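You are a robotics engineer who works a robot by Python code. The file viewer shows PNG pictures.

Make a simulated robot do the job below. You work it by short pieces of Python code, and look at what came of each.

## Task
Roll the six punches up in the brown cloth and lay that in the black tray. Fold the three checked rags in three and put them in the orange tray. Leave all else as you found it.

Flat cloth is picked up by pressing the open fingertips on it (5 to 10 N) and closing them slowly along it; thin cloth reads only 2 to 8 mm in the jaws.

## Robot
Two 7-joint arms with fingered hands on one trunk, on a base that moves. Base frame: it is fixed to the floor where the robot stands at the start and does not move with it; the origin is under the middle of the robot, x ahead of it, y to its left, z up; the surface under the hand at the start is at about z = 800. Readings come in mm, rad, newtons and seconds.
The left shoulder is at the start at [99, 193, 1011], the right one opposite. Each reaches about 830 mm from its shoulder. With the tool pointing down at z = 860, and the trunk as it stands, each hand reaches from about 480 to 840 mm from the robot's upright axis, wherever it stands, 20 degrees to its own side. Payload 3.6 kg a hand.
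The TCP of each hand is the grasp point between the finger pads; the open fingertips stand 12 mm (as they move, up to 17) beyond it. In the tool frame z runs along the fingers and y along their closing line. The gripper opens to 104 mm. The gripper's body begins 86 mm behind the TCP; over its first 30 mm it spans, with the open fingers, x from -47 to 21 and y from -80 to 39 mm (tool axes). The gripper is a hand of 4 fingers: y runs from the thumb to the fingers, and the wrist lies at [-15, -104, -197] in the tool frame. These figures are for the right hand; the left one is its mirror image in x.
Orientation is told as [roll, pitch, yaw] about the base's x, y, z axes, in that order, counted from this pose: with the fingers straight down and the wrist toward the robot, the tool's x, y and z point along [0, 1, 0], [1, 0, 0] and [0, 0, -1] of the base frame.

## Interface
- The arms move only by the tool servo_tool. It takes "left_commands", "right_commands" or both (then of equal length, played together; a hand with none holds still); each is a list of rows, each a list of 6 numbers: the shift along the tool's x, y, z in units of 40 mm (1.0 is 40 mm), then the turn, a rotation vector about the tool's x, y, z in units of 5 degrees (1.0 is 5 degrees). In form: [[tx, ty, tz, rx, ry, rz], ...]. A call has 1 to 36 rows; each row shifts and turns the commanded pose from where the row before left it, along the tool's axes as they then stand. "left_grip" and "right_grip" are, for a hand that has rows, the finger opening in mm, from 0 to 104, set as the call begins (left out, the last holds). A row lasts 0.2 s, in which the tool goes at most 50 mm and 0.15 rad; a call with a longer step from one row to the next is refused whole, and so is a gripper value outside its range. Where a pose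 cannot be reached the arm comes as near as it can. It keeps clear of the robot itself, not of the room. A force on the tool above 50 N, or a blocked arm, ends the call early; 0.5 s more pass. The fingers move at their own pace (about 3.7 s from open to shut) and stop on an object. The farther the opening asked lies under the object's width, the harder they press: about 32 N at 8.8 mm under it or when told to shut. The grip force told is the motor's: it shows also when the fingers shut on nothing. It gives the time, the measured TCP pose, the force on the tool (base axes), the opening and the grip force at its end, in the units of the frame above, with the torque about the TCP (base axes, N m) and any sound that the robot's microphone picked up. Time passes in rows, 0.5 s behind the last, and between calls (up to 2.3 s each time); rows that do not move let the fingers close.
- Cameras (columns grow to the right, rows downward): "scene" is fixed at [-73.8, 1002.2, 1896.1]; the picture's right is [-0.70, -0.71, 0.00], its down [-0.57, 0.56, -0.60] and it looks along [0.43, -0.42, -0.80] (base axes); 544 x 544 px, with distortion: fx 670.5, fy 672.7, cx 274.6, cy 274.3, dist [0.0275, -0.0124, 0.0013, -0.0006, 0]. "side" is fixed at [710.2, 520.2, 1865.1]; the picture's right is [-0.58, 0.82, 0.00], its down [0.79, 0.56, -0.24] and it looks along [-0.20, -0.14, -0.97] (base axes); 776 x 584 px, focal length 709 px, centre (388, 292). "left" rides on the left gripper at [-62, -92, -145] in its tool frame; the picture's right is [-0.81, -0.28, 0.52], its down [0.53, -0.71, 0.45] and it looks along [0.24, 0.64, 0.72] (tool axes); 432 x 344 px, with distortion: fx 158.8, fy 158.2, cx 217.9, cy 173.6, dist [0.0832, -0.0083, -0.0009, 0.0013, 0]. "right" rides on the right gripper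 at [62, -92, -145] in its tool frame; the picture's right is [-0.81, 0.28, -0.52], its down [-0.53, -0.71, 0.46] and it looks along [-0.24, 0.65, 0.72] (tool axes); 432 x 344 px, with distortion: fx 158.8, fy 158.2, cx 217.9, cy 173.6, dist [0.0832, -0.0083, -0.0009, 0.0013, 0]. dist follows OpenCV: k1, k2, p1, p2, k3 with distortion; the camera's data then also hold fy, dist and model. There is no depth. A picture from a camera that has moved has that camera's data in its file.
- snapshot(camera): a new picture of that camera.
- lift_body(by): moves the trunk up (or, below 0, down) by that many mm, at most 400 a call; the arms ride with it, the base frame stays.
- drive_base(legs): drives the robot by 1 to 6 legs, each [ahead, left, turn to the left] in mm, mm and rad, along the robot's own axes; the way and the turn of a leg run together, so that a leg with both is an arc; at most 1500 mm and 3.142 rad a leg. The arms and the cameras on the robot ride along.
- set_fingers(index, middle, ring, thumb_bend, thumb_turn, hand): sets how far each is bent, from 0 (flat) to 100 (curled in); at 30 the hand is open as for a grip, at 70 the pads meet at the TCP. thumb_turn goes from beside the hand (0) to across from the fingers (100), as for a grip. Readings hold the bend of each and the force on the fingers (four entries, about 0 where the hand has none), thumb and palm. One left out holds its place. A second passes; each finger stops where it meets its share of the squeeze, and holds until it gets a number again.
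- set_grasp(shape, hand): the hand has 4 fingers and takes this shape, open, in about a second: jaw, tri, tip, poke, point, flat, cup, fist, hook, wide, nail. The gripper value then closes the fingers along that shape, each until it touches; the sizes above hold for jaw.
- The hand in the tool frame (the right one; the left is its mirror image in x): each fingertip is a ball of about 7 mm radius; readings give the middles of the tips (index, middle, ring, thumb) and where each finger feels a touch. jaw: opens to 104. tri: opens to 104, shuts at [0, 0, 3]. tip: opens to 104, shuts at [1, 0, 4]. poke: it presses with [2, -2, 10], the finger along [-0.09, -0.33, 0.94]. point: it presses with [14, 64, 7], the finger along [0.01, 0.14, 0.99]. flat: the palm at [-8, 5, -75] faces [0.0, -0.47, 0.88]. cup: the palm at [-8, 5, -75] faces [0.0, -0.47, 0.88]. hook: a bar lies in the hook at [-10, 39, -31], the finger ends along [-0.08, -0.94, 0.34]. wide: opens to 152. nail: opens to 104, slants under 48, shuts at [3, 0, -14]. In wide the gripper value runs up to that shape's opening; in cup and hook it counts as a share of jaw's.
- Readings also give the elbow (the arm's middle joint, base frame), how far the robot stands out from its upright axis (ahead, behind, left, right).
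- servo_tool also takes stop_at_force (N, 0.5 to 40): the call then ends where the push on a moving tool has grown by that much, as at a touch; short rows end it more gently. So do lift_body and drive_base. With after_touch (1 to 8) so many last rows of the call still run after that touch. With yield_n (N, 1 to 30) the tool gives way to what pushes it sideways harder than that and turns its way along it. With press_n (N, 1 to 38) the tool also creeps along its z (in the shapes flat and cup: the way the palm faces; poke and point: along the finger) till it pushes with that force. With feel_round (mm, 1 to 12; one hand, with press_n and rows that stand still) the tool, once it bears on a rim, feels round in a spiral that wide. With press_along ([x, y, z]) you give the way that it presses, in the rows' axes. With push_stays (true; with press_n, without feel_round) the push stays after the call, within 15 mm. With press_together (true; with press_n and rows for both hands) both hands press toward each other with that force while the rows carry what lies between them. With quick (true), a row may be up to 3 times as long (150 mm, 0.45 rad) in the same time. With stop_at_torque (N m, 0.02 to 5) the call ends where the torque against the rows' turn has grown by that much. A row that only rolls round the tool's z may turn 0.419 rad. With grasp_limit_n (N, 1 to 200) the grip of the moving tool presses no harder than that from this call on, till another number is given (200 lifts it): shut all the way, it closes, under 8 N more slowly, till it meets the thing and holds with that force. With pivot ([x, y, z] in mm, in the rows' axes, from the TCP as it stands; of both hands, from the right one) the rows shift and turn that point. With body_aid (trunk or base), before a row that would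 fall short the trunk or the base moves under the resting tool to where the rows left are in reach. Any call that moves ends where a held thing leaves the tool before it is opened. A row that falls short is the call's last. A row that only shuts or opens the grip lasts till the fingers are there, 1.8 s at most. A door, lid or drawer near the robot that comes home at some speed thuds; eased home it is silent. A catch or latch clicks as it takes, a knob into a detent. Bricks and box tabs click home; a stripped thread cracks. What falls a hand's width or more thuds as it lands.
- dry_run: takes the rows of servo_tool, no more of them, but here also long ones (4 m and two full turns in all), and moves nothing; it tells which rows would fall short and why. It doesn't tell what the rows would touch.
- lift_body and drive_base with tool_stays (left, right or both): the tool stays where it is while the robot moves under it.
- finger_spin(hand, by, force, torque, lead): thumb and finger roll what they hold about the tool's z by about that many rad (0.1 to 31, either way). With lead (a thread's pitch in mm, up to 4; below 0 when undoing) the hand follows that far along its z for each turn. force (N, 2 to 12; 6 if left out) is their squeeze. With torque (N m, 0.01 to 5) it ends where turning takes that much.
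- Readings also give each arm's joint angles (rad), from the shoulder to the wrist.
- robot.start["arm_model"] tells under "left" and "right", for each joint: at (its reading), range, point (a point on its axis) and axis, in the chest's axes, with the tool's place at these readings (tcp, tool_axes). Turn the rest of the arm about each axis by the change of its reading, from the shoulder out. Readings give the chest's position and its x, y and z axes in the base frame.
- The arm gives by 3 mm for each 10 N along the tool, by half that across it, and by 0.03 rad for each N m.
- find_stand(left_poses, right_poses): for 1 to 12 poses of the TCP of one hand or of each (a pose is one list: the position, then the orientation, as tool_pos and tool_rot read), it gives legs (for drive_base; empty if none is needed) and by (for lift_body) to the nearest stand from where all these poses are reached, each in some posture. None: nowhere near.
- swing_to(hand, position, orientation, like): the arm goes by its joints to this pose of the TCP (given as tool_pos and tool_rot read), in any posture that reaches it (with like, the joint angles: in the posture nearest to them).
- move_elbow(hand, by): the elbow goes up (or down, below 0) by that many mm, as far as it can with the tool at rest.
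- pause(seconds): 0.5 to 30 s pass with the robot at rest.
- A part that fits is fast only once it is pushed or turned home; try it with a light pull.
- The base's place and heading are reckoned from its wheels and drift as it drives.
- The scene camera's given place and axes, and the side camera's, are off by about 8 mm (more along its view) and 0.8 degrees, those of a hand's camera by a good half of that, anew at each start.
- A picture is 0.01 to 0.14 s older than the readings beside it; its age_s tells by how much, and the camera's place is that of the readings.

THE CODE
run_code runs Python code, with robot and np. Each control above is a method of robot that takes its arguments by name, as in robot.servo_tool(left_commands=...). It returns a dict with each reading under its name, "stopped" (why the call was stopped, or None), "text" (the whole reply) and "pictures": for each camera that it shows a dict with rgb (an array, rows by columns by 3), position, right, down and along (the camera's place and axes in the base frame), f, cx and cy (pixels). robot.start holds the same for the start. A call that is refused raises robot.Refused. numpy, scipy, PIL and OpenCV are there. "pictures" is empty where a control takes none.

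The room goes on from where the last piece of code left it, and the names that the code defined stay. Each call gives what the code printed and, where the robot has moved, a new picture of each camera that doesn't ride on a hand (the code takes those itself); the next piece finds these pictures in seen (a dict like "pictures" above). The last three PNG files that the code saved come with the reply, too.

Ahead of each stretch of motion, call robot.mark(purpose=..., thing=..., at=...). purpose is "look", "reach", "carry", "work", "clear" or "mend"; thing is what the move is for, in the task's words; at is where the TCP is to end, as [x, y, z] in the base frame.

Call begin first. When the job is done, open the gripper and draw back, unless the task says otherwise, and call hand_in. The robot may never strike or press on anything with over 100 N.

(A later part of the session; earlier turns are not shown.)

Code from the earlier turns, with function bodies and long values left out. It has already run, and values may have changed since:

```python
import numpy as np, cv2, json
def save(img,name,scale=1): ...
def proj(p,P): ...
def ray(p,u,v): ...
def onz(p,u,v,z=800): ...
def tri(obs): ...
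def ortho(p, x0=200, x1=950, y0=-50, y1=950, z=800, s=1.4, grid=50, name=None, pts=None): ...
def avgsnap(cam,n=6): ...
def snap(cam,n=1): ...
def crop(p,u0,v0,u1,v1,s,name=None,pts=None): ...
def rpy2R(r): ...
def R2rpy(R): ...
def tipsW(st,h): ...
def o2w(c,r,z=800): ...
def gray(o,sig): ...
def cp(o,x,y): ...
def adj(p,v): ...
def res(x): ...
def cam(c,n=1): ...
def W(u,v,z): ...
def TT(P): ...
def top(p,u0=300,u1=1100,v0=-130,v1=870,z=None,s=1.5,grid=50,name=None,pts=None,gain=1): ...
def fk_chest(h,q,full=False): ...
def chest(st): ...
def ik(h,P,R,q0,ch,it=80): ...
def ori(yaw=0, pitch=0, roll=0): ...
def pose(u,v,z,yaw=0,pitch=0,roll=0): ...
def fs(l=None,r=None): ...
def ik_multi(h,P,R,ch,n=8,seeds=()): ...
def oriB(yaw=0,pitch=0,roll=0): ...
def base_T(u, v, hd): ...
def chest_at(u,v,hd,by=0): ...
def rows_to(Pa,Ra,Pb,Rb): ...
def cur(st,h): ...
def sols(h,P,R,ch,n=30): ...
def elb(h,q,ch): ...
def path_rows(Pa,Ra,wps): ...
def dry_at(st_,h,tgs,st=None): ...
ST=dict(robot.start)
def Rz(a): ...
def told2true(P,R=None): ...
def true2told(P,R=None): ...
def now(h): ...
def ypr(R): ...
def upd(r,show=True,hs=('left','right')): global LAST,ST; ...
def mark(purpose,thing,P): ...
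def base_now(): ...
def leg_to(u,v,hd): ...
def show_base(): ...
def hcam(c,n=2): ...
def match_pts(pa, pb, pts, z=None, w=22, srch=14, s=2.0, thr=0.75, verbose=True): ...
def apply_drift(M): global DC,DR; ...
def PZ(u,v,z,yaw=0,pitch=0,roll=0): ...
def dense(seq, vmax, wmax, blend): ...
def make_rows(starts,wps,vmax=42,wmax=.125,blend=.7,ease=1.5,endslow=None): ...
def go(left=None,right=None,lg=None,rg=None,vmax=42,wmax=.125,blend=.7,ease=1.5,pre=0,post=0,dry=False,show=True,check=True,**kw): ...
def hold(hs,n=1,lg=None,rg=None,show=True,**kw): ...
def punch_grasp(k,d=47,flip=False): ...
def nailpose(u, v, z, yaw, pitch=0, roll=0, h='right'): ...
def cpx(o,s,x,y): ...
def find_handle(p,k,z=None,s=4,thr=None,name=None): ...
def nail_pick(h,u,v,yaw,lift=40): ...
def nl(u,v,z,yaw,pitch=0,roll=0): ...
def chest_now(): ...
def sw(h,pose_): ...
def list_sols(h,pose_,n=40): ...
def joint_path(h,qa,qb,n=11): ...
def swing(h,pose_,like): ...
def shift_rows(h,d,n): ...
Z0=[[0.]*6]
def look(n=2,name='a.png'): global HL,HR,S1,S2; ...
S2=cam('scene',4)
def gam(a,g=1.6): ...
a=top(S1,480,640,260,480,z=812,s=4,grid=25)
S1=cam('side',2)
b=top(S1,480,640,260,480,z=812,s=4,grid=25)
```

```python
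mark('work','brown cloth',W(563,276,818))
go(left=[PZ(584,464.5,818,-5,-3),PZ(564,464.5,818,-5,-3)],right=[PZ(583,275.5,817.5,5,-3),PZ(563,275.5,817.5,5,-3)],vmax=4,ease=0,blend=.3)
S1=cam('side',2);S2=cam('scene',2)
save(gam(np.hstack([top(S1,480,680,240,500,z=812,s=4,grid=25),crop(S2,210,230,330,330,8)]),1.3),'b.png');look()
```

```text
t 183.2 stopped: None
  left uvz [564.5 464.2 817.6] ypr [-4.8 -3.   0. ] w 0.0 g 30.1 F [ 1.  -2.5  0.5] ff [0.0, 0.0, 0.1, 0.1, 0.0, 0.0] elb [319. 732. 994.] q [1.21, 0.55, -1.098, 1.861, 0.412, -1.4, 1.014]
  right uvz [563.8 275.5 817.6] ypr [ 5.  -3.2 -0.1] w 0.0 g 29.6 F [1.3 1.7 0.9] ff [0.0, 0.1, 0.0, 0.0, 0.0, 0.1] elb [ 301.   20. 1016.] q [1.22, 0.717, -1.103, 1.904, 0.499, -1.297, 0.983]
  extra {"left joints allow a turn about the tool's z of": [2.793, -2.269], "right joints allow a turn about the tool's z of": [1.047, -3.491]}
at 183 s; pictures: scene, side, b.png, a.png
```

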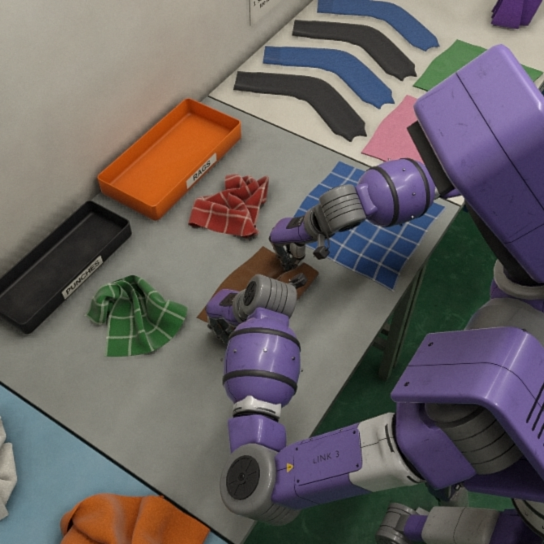

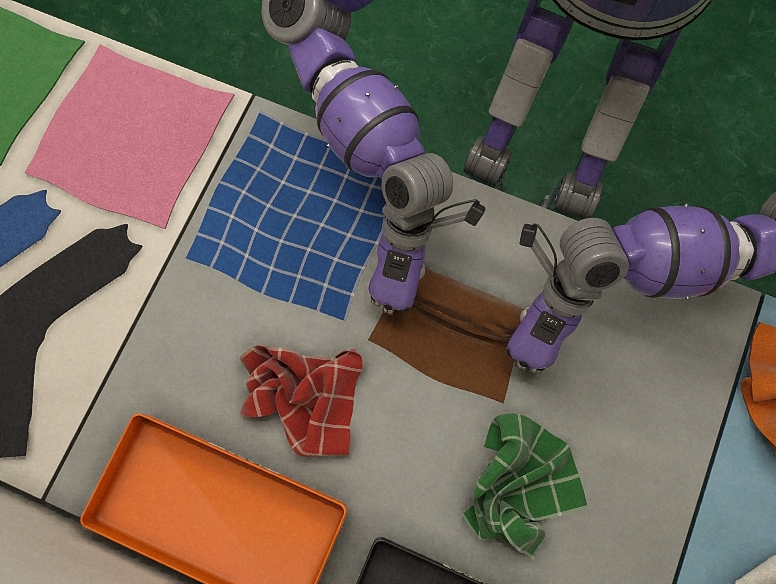

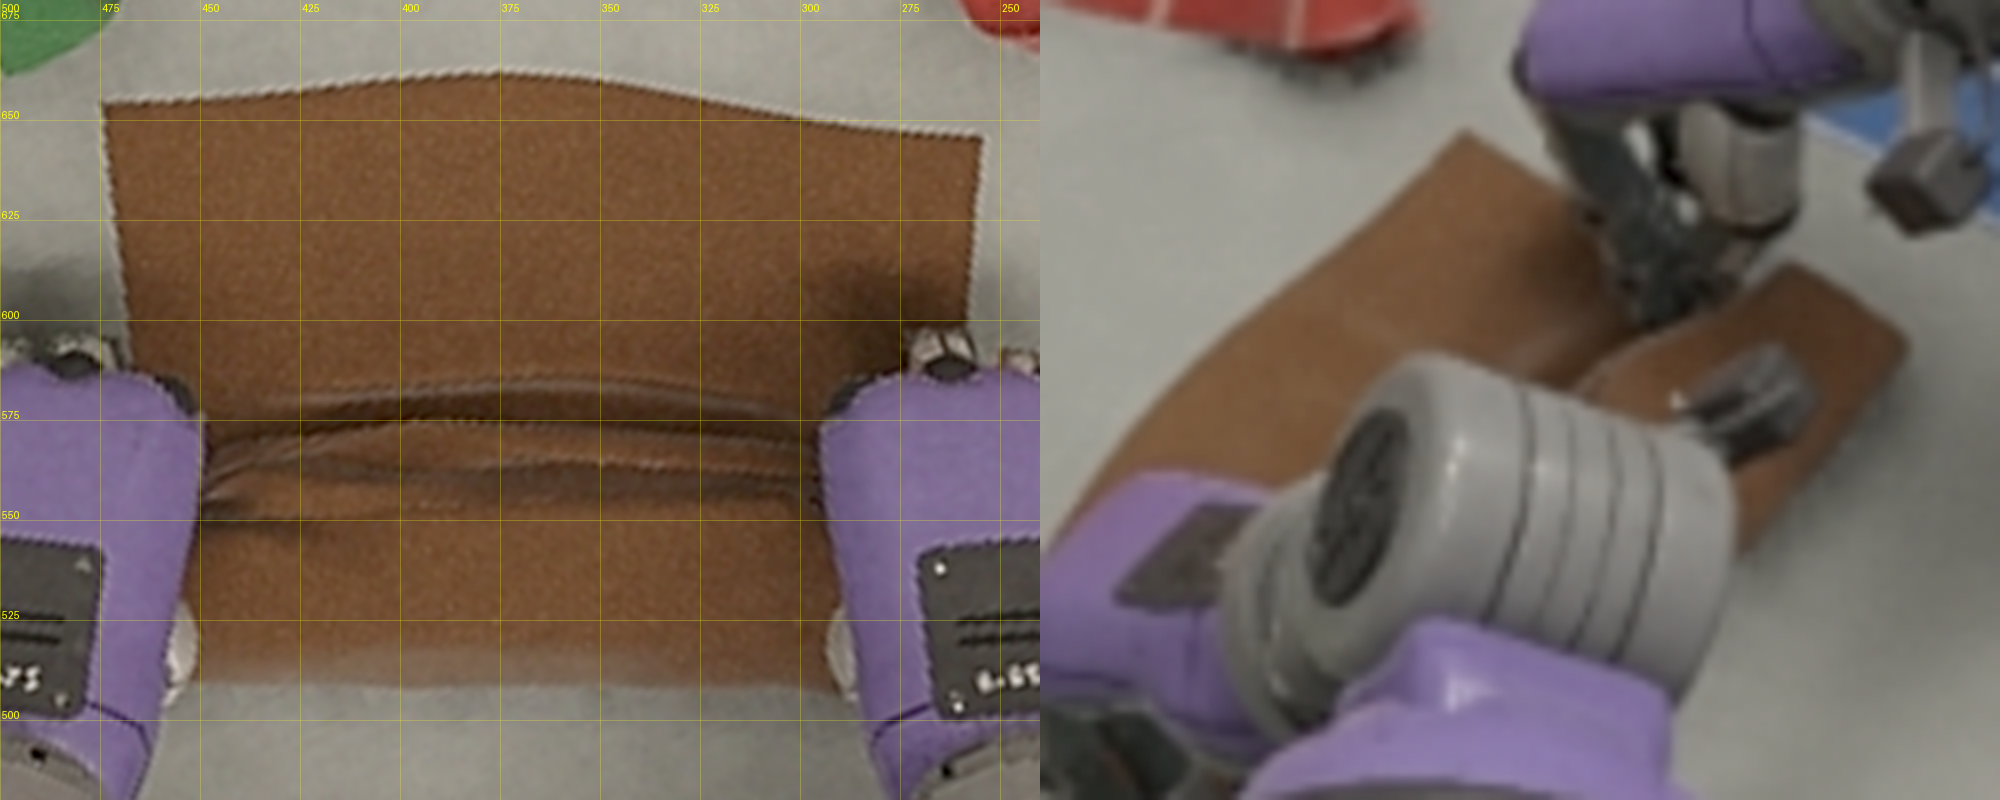

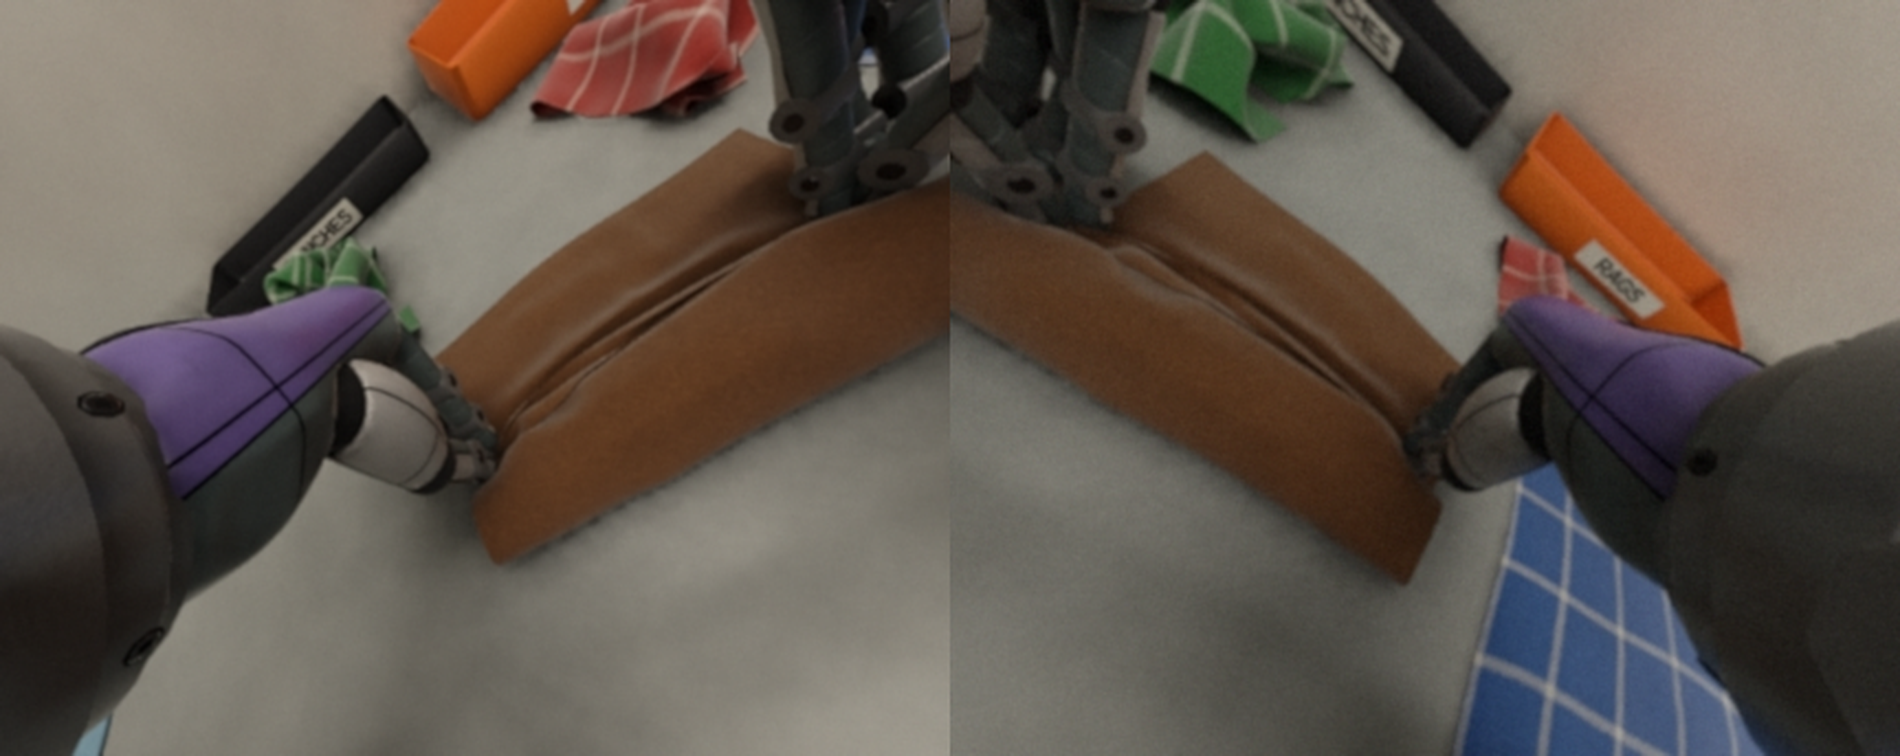

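```python
mark('work','brown cloth',W(550,276,817))
go(left=[PZ(550,465,817,-5,-3)],right=[PZ(549,275,817,5,-3)],vmax=3.5,ease=0,blend=.3)
S1=cam('side',2);S2=cam('scene',2)
save(gam(np.hstack([top(S1,480,680,240,500,z=812,s=4,grid=25),crop(S2,210,230,330,330,8)]),1.3),'b.png');look()
```

```text
t 184.6 stopped: None
  left uvz [550.  465.2 817.1] ypr [-5.3 -3.  -0.1] w 0.0 g 30.1 F [ 1.3 -3.5  1.2] ff [0.1, 0.0, 0.1, 0.1, 0.0, 0.1] elb [312. 737. 992.] q [1.185, 0.572, -1.1, 1.916, 0.398, -1.415, 1.028]
  right uvz [549.4 275.9 816.8] ypr [ 5.1 -2.6  0.4] w 0.0 g 29.8 F [1.9 2.6 1.7] ff [0.0, 0.0, 0.0, 0.0, 0.0, 0.1] elb [ 291.   14. 1014.] q [1.187, 0.744, -1.101, 1.965, 0.471, -1.3, 1.014]
  extra {"left joints allow a turn about the tool's z of": [3.665, -0.873], "right joints allow a turn about the tool's z of": [2.094, -3.665]}
at 185 s; pictures: scene, side, b.png, a.png
```

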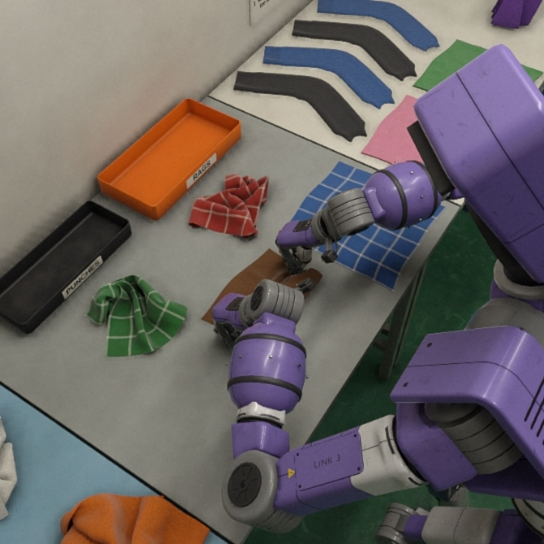

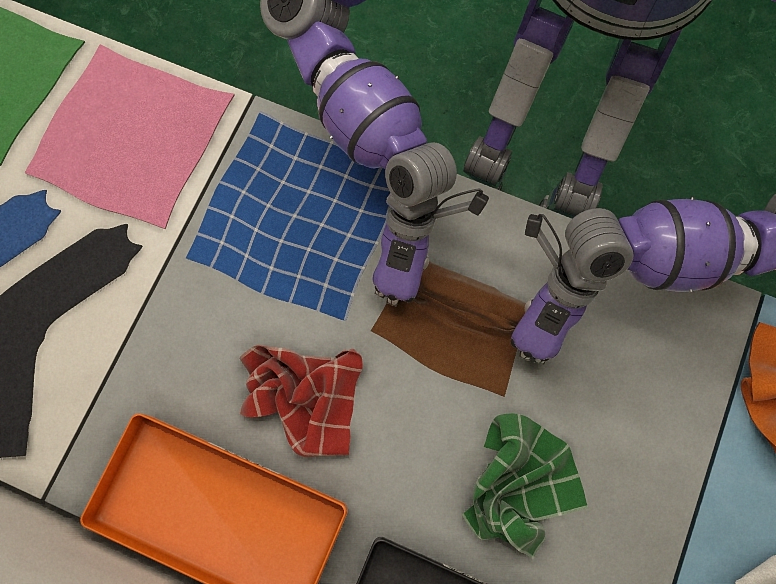

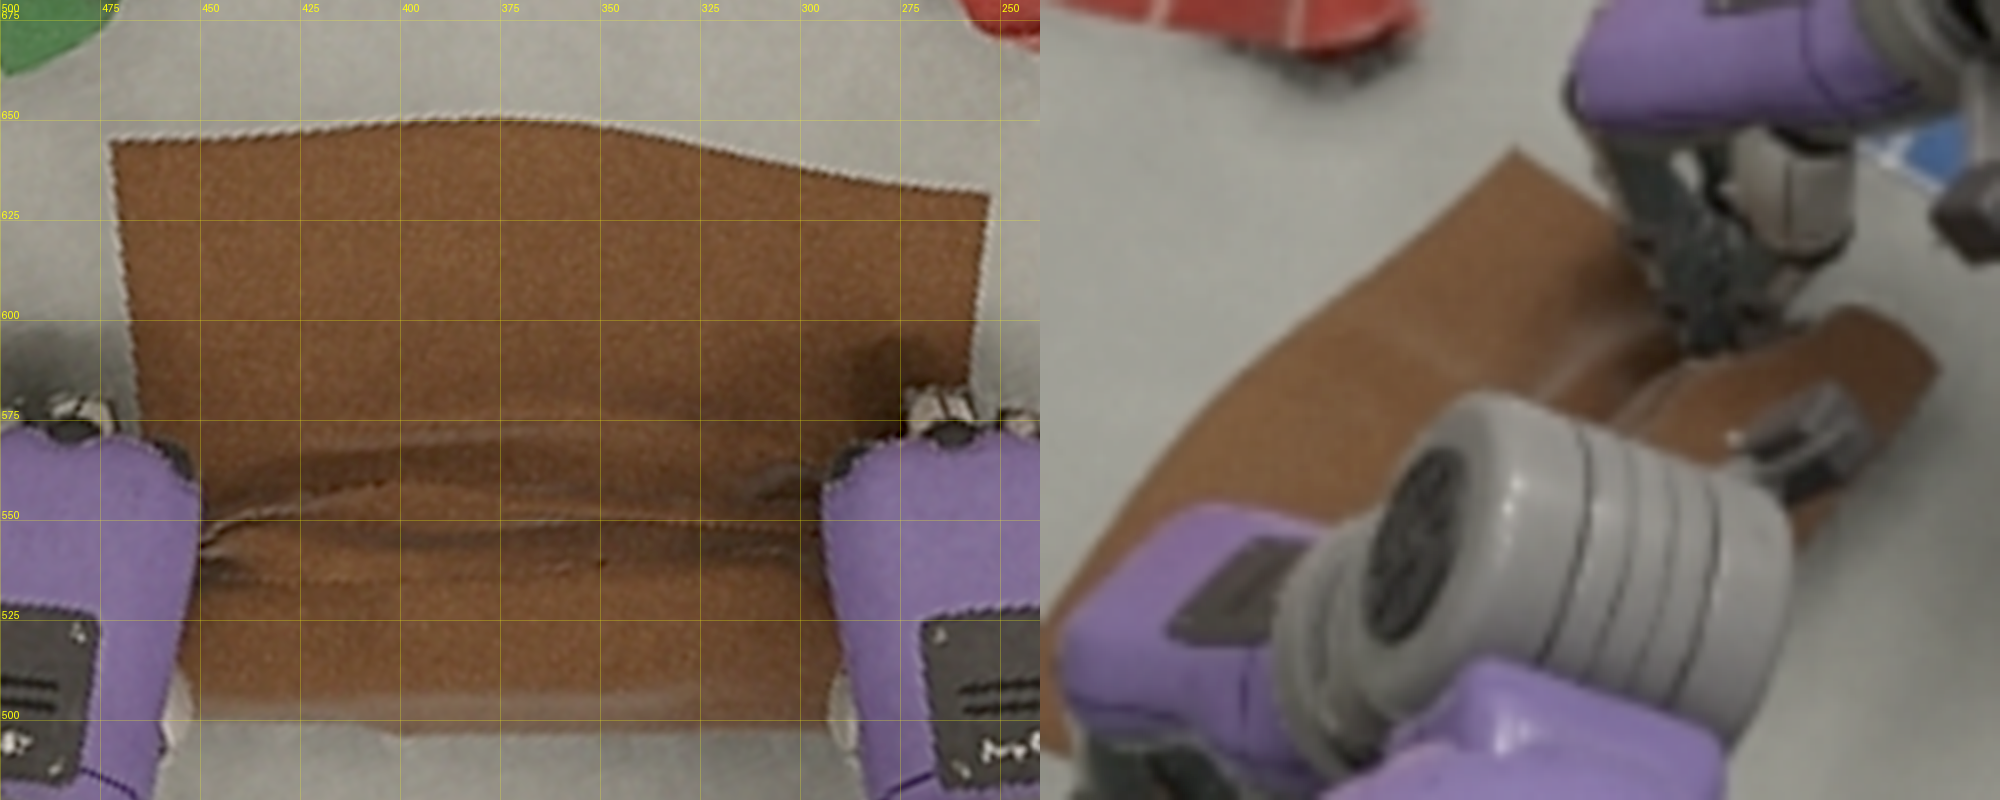

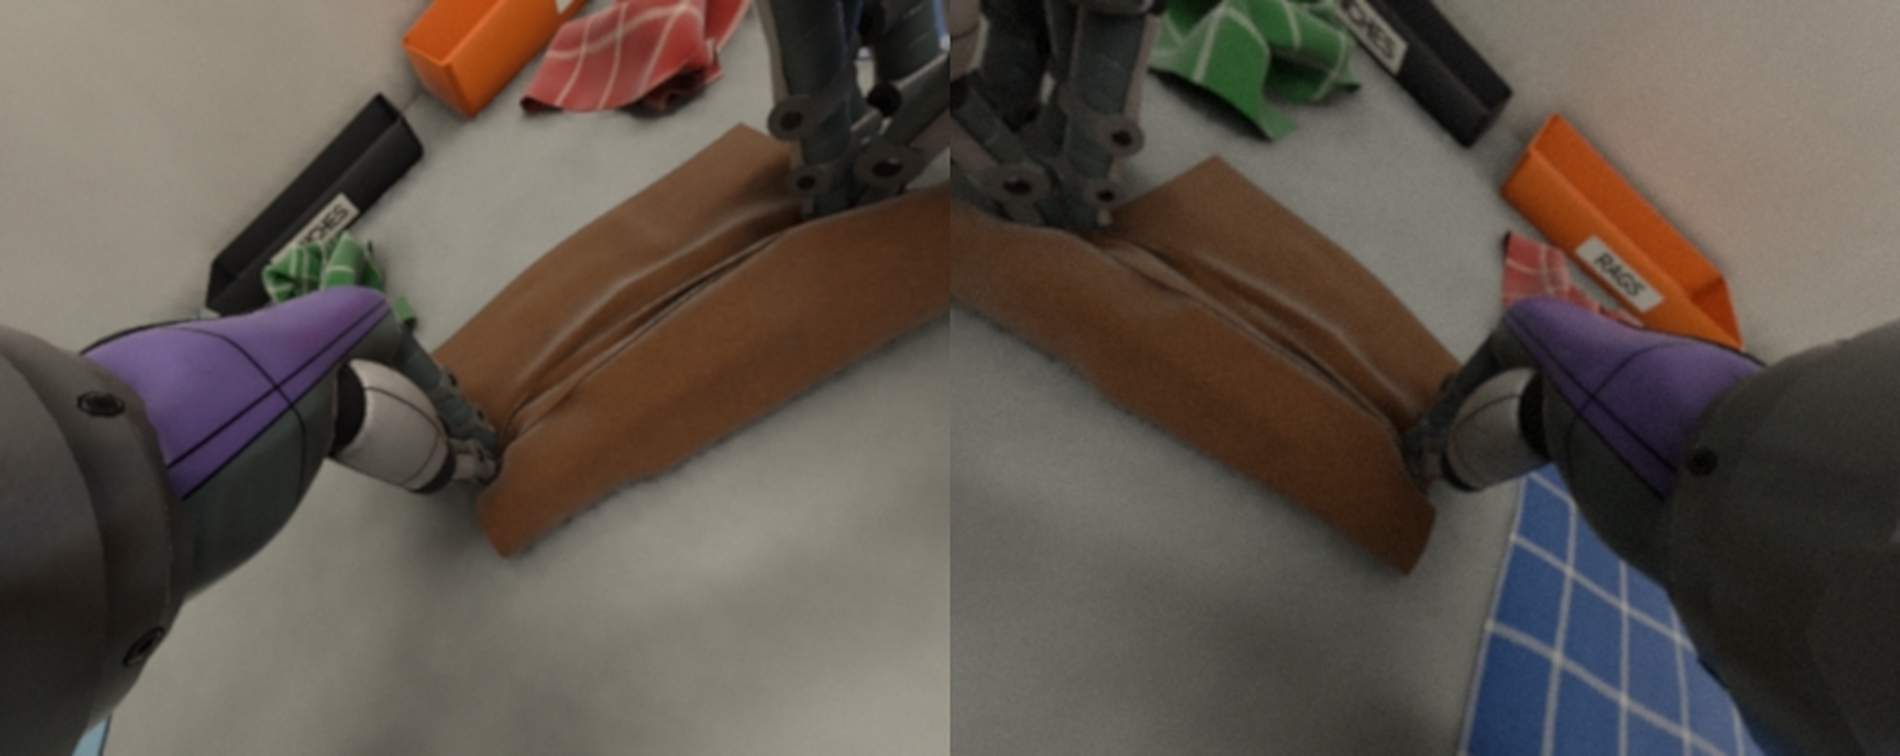

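```python
mark('clear','brown cloth',W(560,610,880))
hold(['left','right'],1,lg=16,rg=16,show=False)
go(left=[PZ(553,470,862,-7,-3),PZ(570,610,880,-75,15)],right=[PZ(552,272,862,5,-3),PZ(470,345,885,2,24)],lg=30,rg=80,vmax=25,blend=.5)
upd(robot.set_grasp(shape='flat',hand='right'),hs=['right']);print(ST['right_fingertips'],ST['right_bend'])
S1=cam('side',2);S2=cam('scene',2)
save(gam(np.hstack([top(S1,480,680,240,500,z=812,s=4,grid=25),crop(S2,210,230,330,330,8)]),1.3),'b.png');look()
```

```text
t 189.3 stopped: None
  left uvz [569.4 609.2 880. ] ypr [-74.9  15.1  -0.1] w 29.4 g 0.0 F [-0.5 -0.9 -0.3] ff [0.0, 0.0, 0.0, 0.0, 0.0, 0.0] elb [ 267.  840. 1068.] q [1.253, 0.991, -0.901, 1.489, 2.0, -1.052, -1.187]
  right uvz [470.  345.6 885. ] ypr [ 2.4 23.9 -0.4] w 82.5 g 0.0 F [-1.1 -0.3 -0.3] ff [0.0, 0.1, 0.0, 0.0, 0.1, 0.1] elb [270.  42. 970.] q [1.042, 0.642, -1.333, 2.409, -0.325, -1.649, 1.309]
  extra {"left joints allow a turn about the tool's z of": [2.094, -0.698], "right joints allow a turn about the tool's z of": [1.396, -5.76]}
t 190.2 stopped: None
  right uvz [470.3 345.4 884.9] ypr [ 2.3 23.8 -0.4] w 96.0 g 0.1 F [-1.  -0.4 -0.3] ff [0.0, 0.0, 0.1, 0.1, 0.1, 0.1] elb [270.  42. 970.] q [1.042, 0.642, -1.333, 2.407, -0.323, -1.648, 1.307]
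[[12.8, 96.4, -24.4], [-11.6, 103.6, -17.0], [-33.0, 95.2, -21.2], [46.9, 52.4, -45.5]] [1.0, 2.0, 2.0, 33.0, 11.0]
at 190 s; pictures: scene, side, b.png, a.png
```

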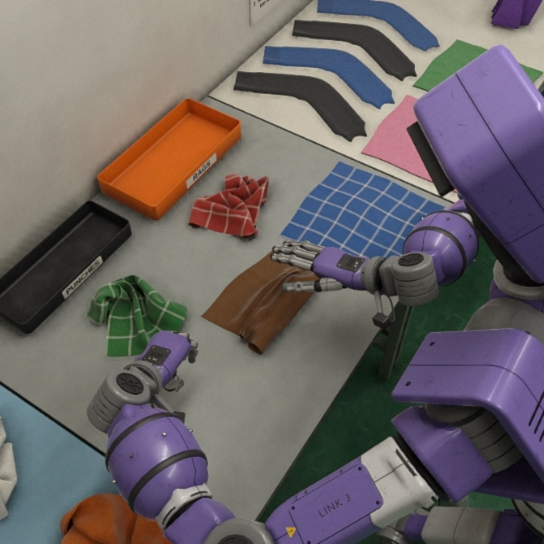

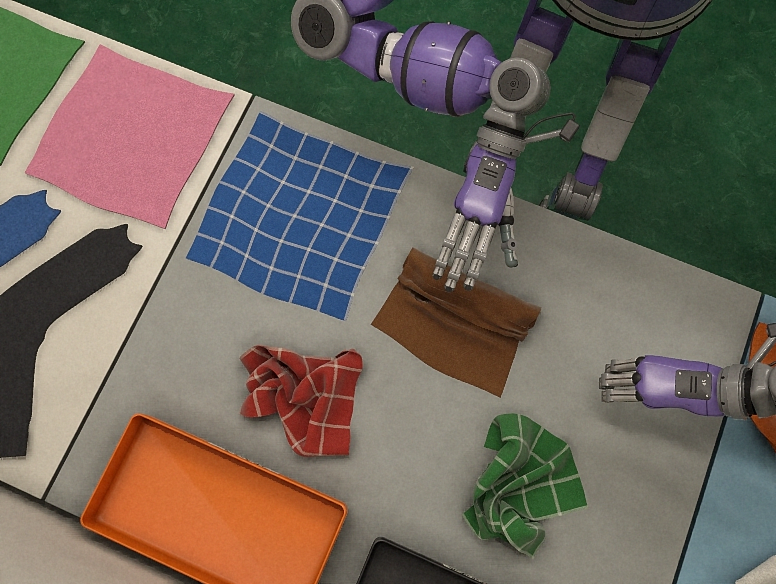

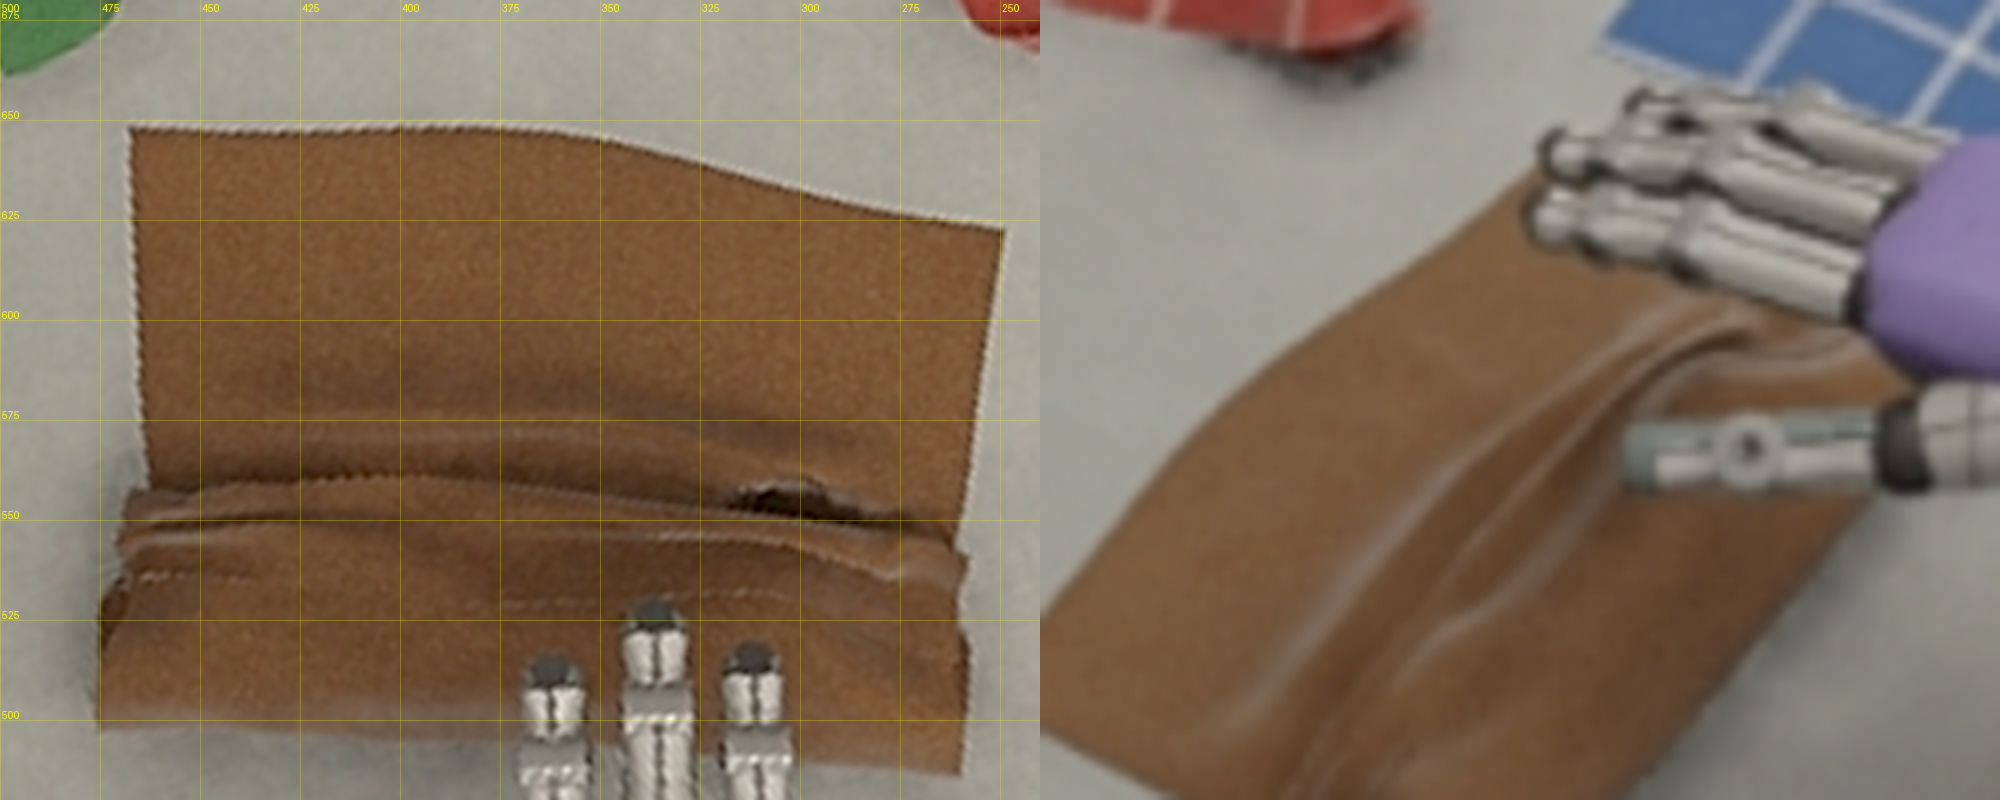

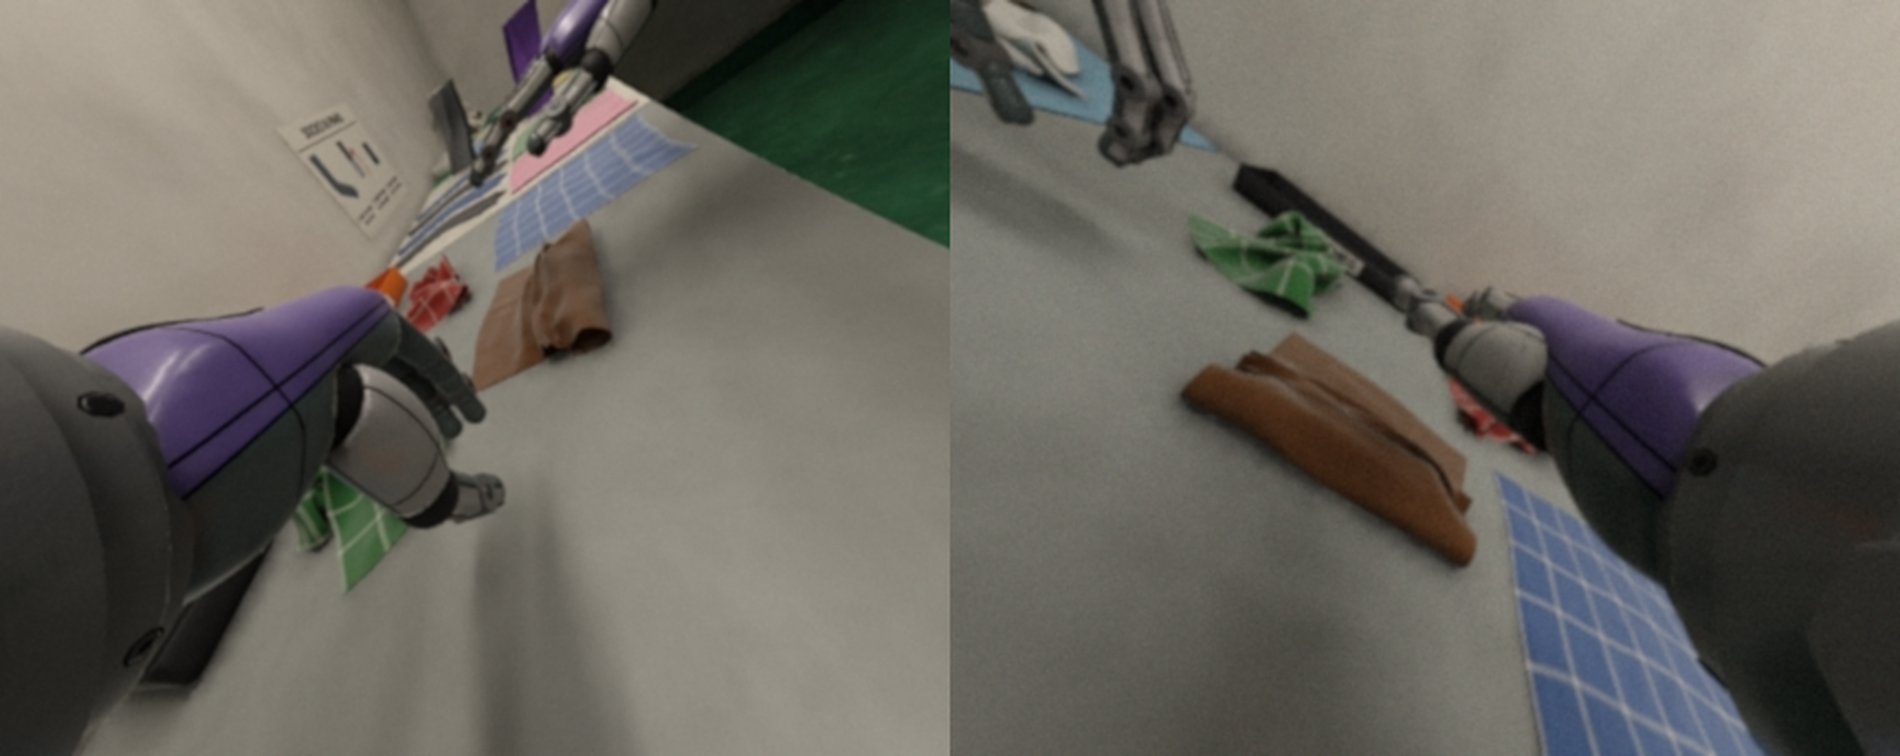

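```python
S1=cam('side',6);S2=cam('scene',6);HL=hcam('left',6);HR=hcam('right',6)
a=crop(S1,365,240,550,405,6);save(gam(a,1.7),'a.png')
save(gam(np.hstack([crop(HL,205,90,290,185,9),crop(HR,95,155,250,250,9)]),1.6),'b.png')
save(gam(crop(S2,195,245,325,360,8),1.6),'c.png')
```

```text
at 190 s; pictures: a.png, c.png
```

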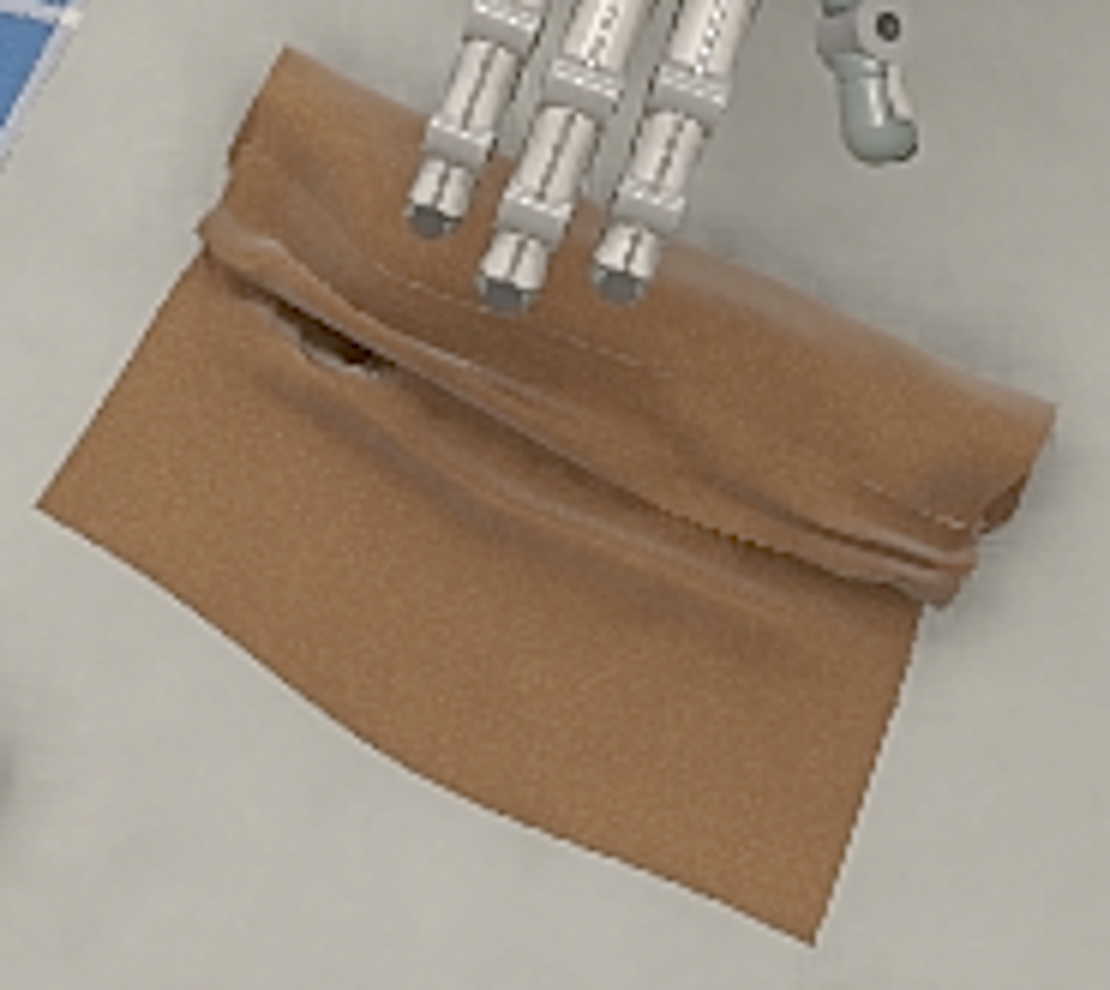

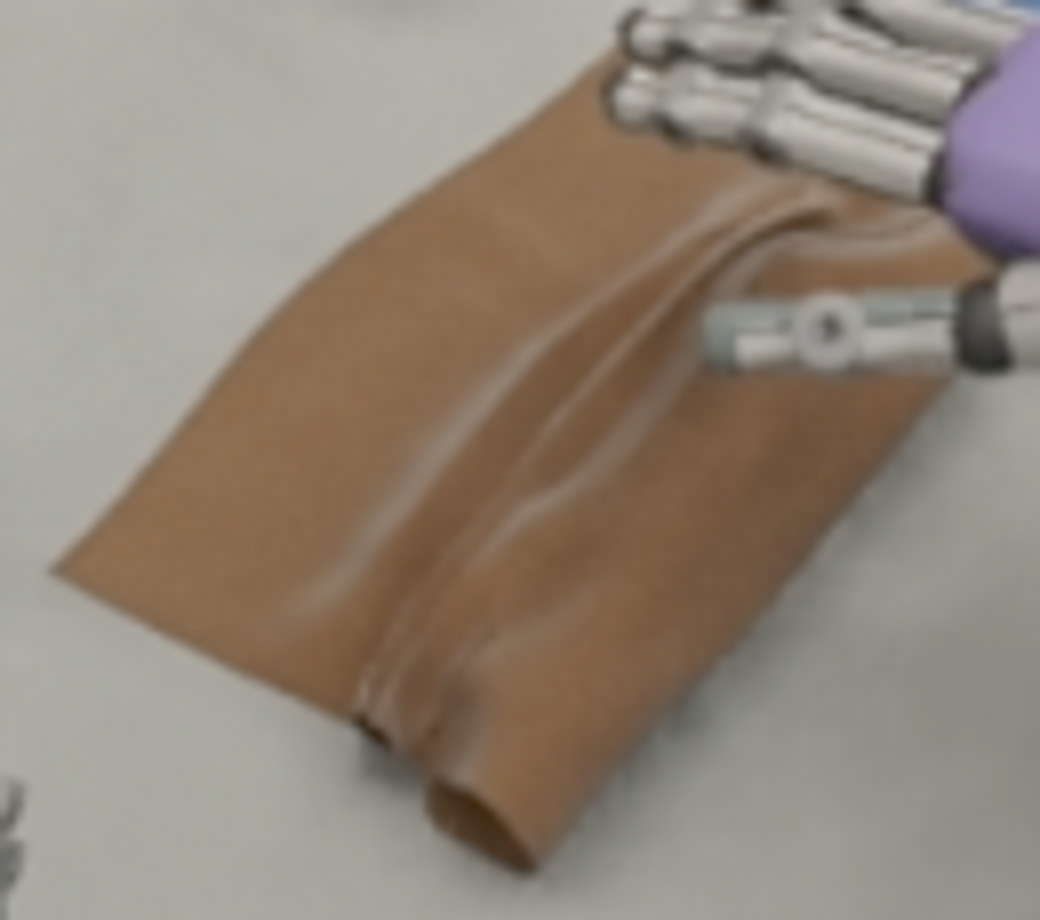

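```python
def flatpose(u,v,z,yaw=-3,pitch=30):
    # middle fingertip's centre at (u,v,z)
    R=ori(yaw,pitch);return (W(u,v,z)-R@np.array([-11.6,103.6,-17.]),R)
mark('reach','brown cloth',flatpose(543,366,832)[0])
go(right=[flatpose(543,366,865),flatpose(543,366,841)],vmax=25)
hold(['right'],8,press_n=3)
print(TT(told2true(tipsW(ST,'right')[1])),ST['right_fingertips'])
def look2(name='a.png',box=(470,720,240,500)):
    global HL,HR,S1,S2
    HL=hcam('left',2);HR=hcam('right',2);S1=cam('side',2);S2=cam('scene',2)
    a=cv2.resize(top(S1,*box,z=815,s=3,grid=25),(780,750));b=cv2.resize(crop(S2,170,230,330,384,5),(780,750))
    c=cv2.resize(crop(HL,170,70,310,205,5),(780,750));d=cv2.resize(crop(HR,80,90,290,290,4),(780,750))
    save(gam(np.vstack([np.hstack([a,b]),np.hstack([c,d])]),1.4),name)
look2()
```

```text
t 192.0 stopped: None
  right uvz [462.8 381.9 774.9] ypr [-3.5 30.1  0.5] w 96.0 g 0.1 F [-1.2 -0.4 -0.5] ff [0.0, 0.0, 0.1, 0.0, 0.0, 0.0] elb [239.  91. 925.] q [0.883, 0.466, -1.508, 1.99, -0.719, -1.546, 1.588]
  extra {"right joints allow a turn about the tool's z of": [1.745, -2.269]}
t 194.0 stopped: None
  right uvz [462.9 381.7 763.8] ypr [-3.5 30.1  0.5] w 96.0 g 0.0 F [-1.2 -0.6  0.3] ff [0.0, 0.0, 0.1, 0.1, 0.0, 0.0] elb [236.  92. 923.] q [0.873, 0.463, -1.51, 1.953, -0.731, -1.522, 1.613]
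  extra {'left_mean force': [-0.74, -0.82, -0.47], 'right_mean force': [-1.01, -0.63, -0.42], "right joints allow a turn about the tool's z of": [1.92, -2.269]}
[544.2845027  365.0195911  833.63933697] [[11.4, 95.7, -25.0], [-11.5, 106.2, -19.3], [-33.2, 97.7, -24.0], [39.6, 56.9, -47.7]]
at 194 s; pictures: scene, side, a.png
```

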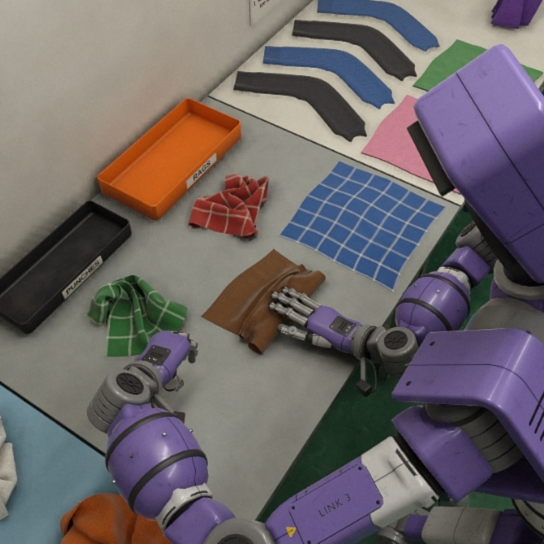

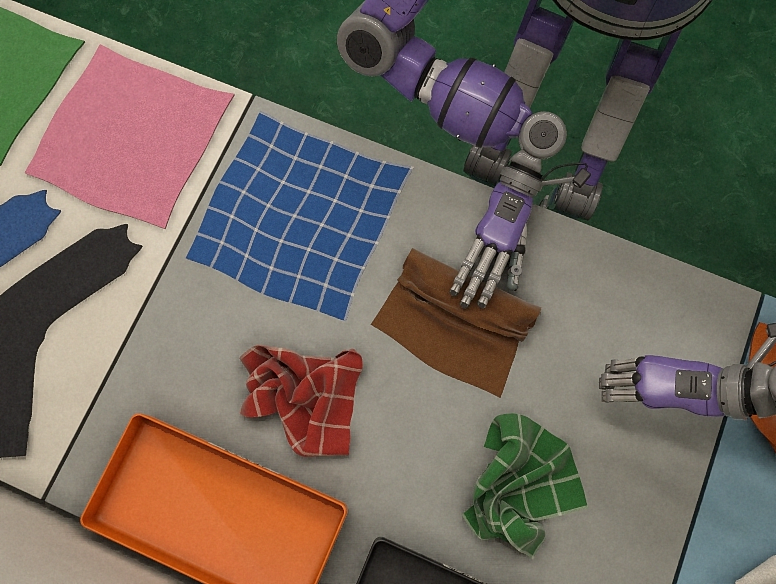

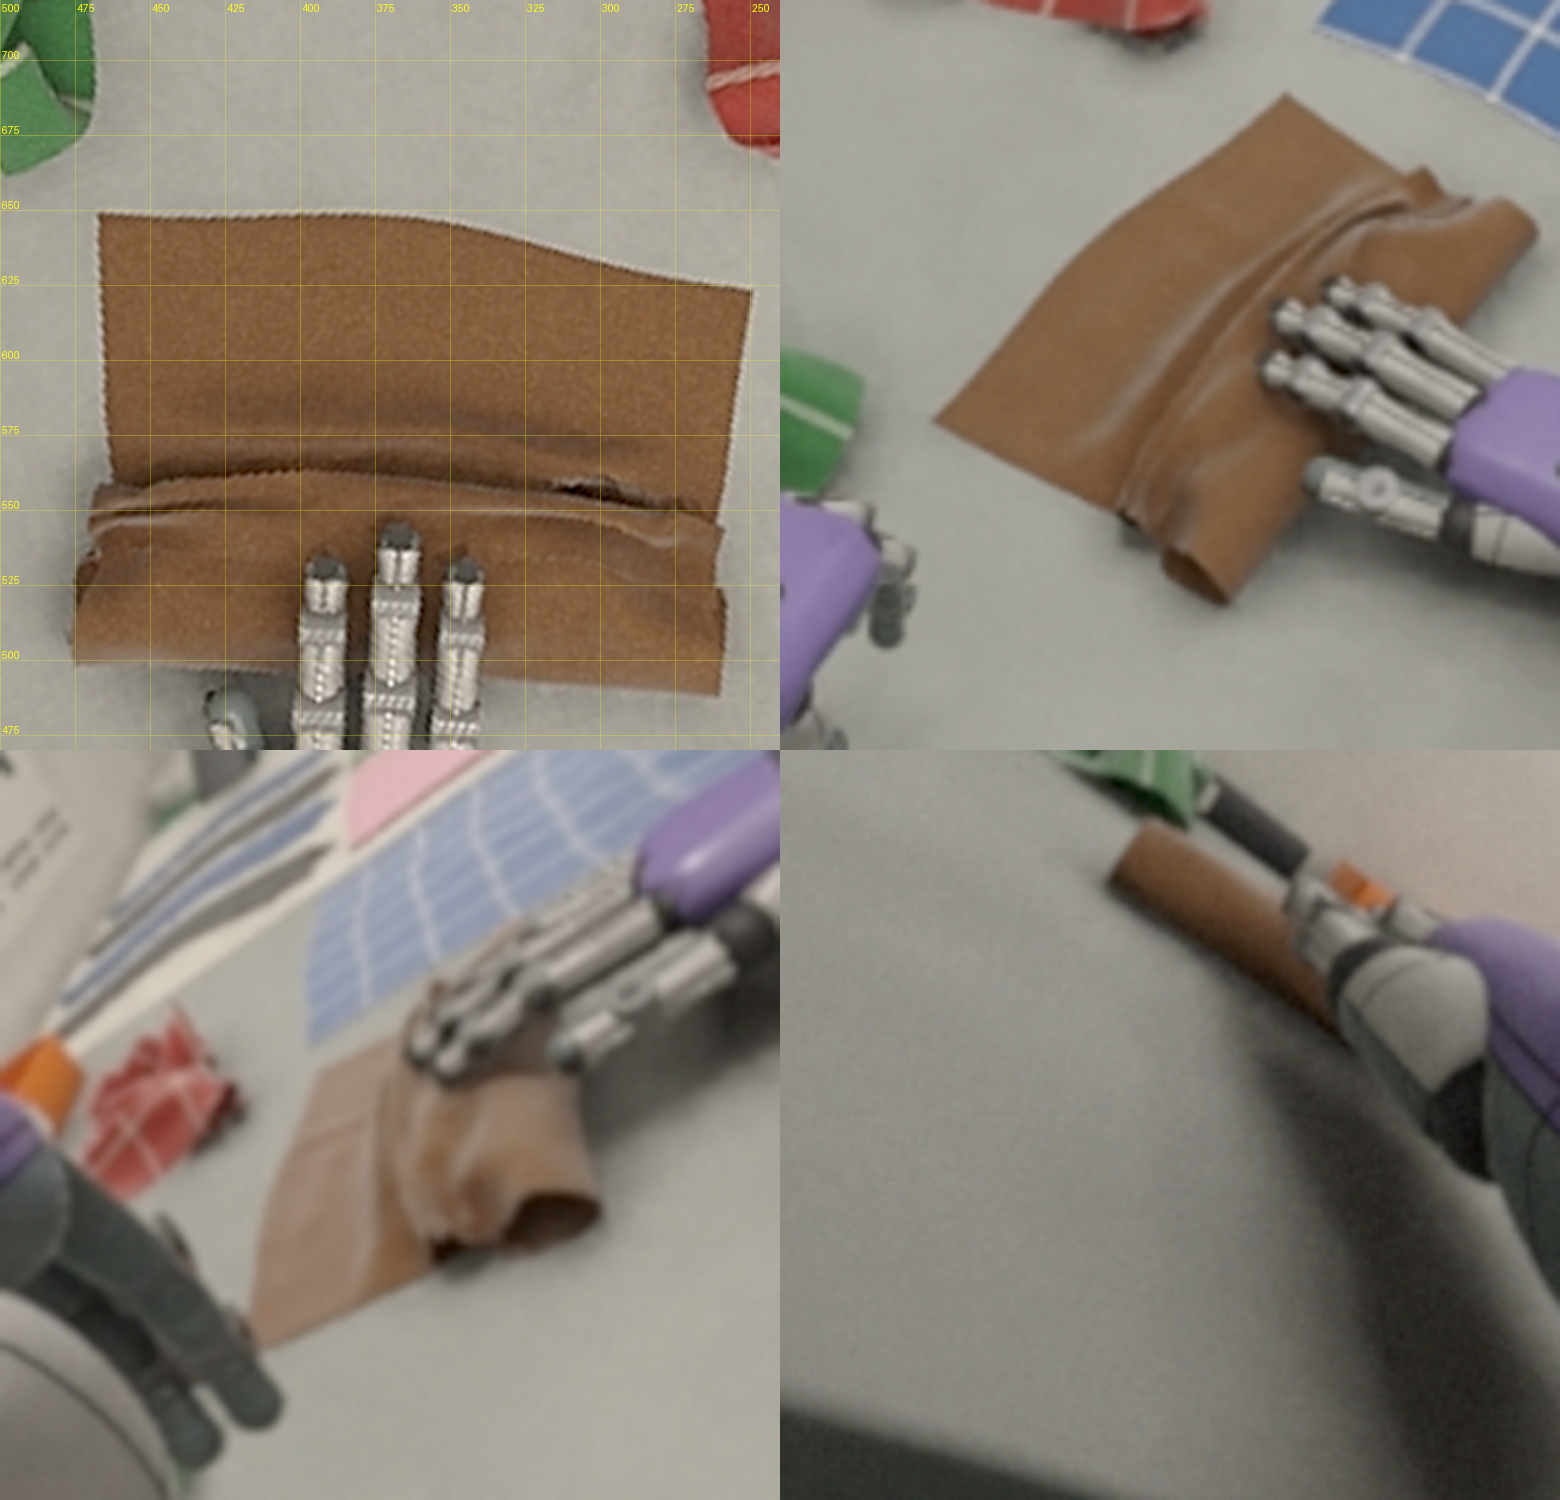

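```python
dvec=W(np.cos(np.radians(-3)),np.sin(np.radians(-3)),0)
mark('work','brown cloth',now('right')[0]+dvec*50)
upd(robot.servo_tool(right_commands=Z0*3+shift_rows('right',dvec*50,13),press_n=3),hs=['right'])
print(TT(told2true(tipsW(ST,'right')[1])))
look2()
```

```text
t 197.7 stopped: None
  right uvz [512.3 379.2 757.8] ypr [-3.2 30.1  0.2] w 96.0 g 0.0 F [-2.1 -0.5  0. ] ff [0.0, 0.0, 0.0, 0.0, 0.0, 0.0] elb [254.  98. 929.] q [0.927, 0.442, -1.44, 1.838, -0.658, -1.403, 1.609]
  extra {"right joints allow a turn about the tool's z of": [2.269, -2.094]}
[594.17725911 364.69485697 827.53582032]
at 198 s; pictures: scene, side, a.png
```

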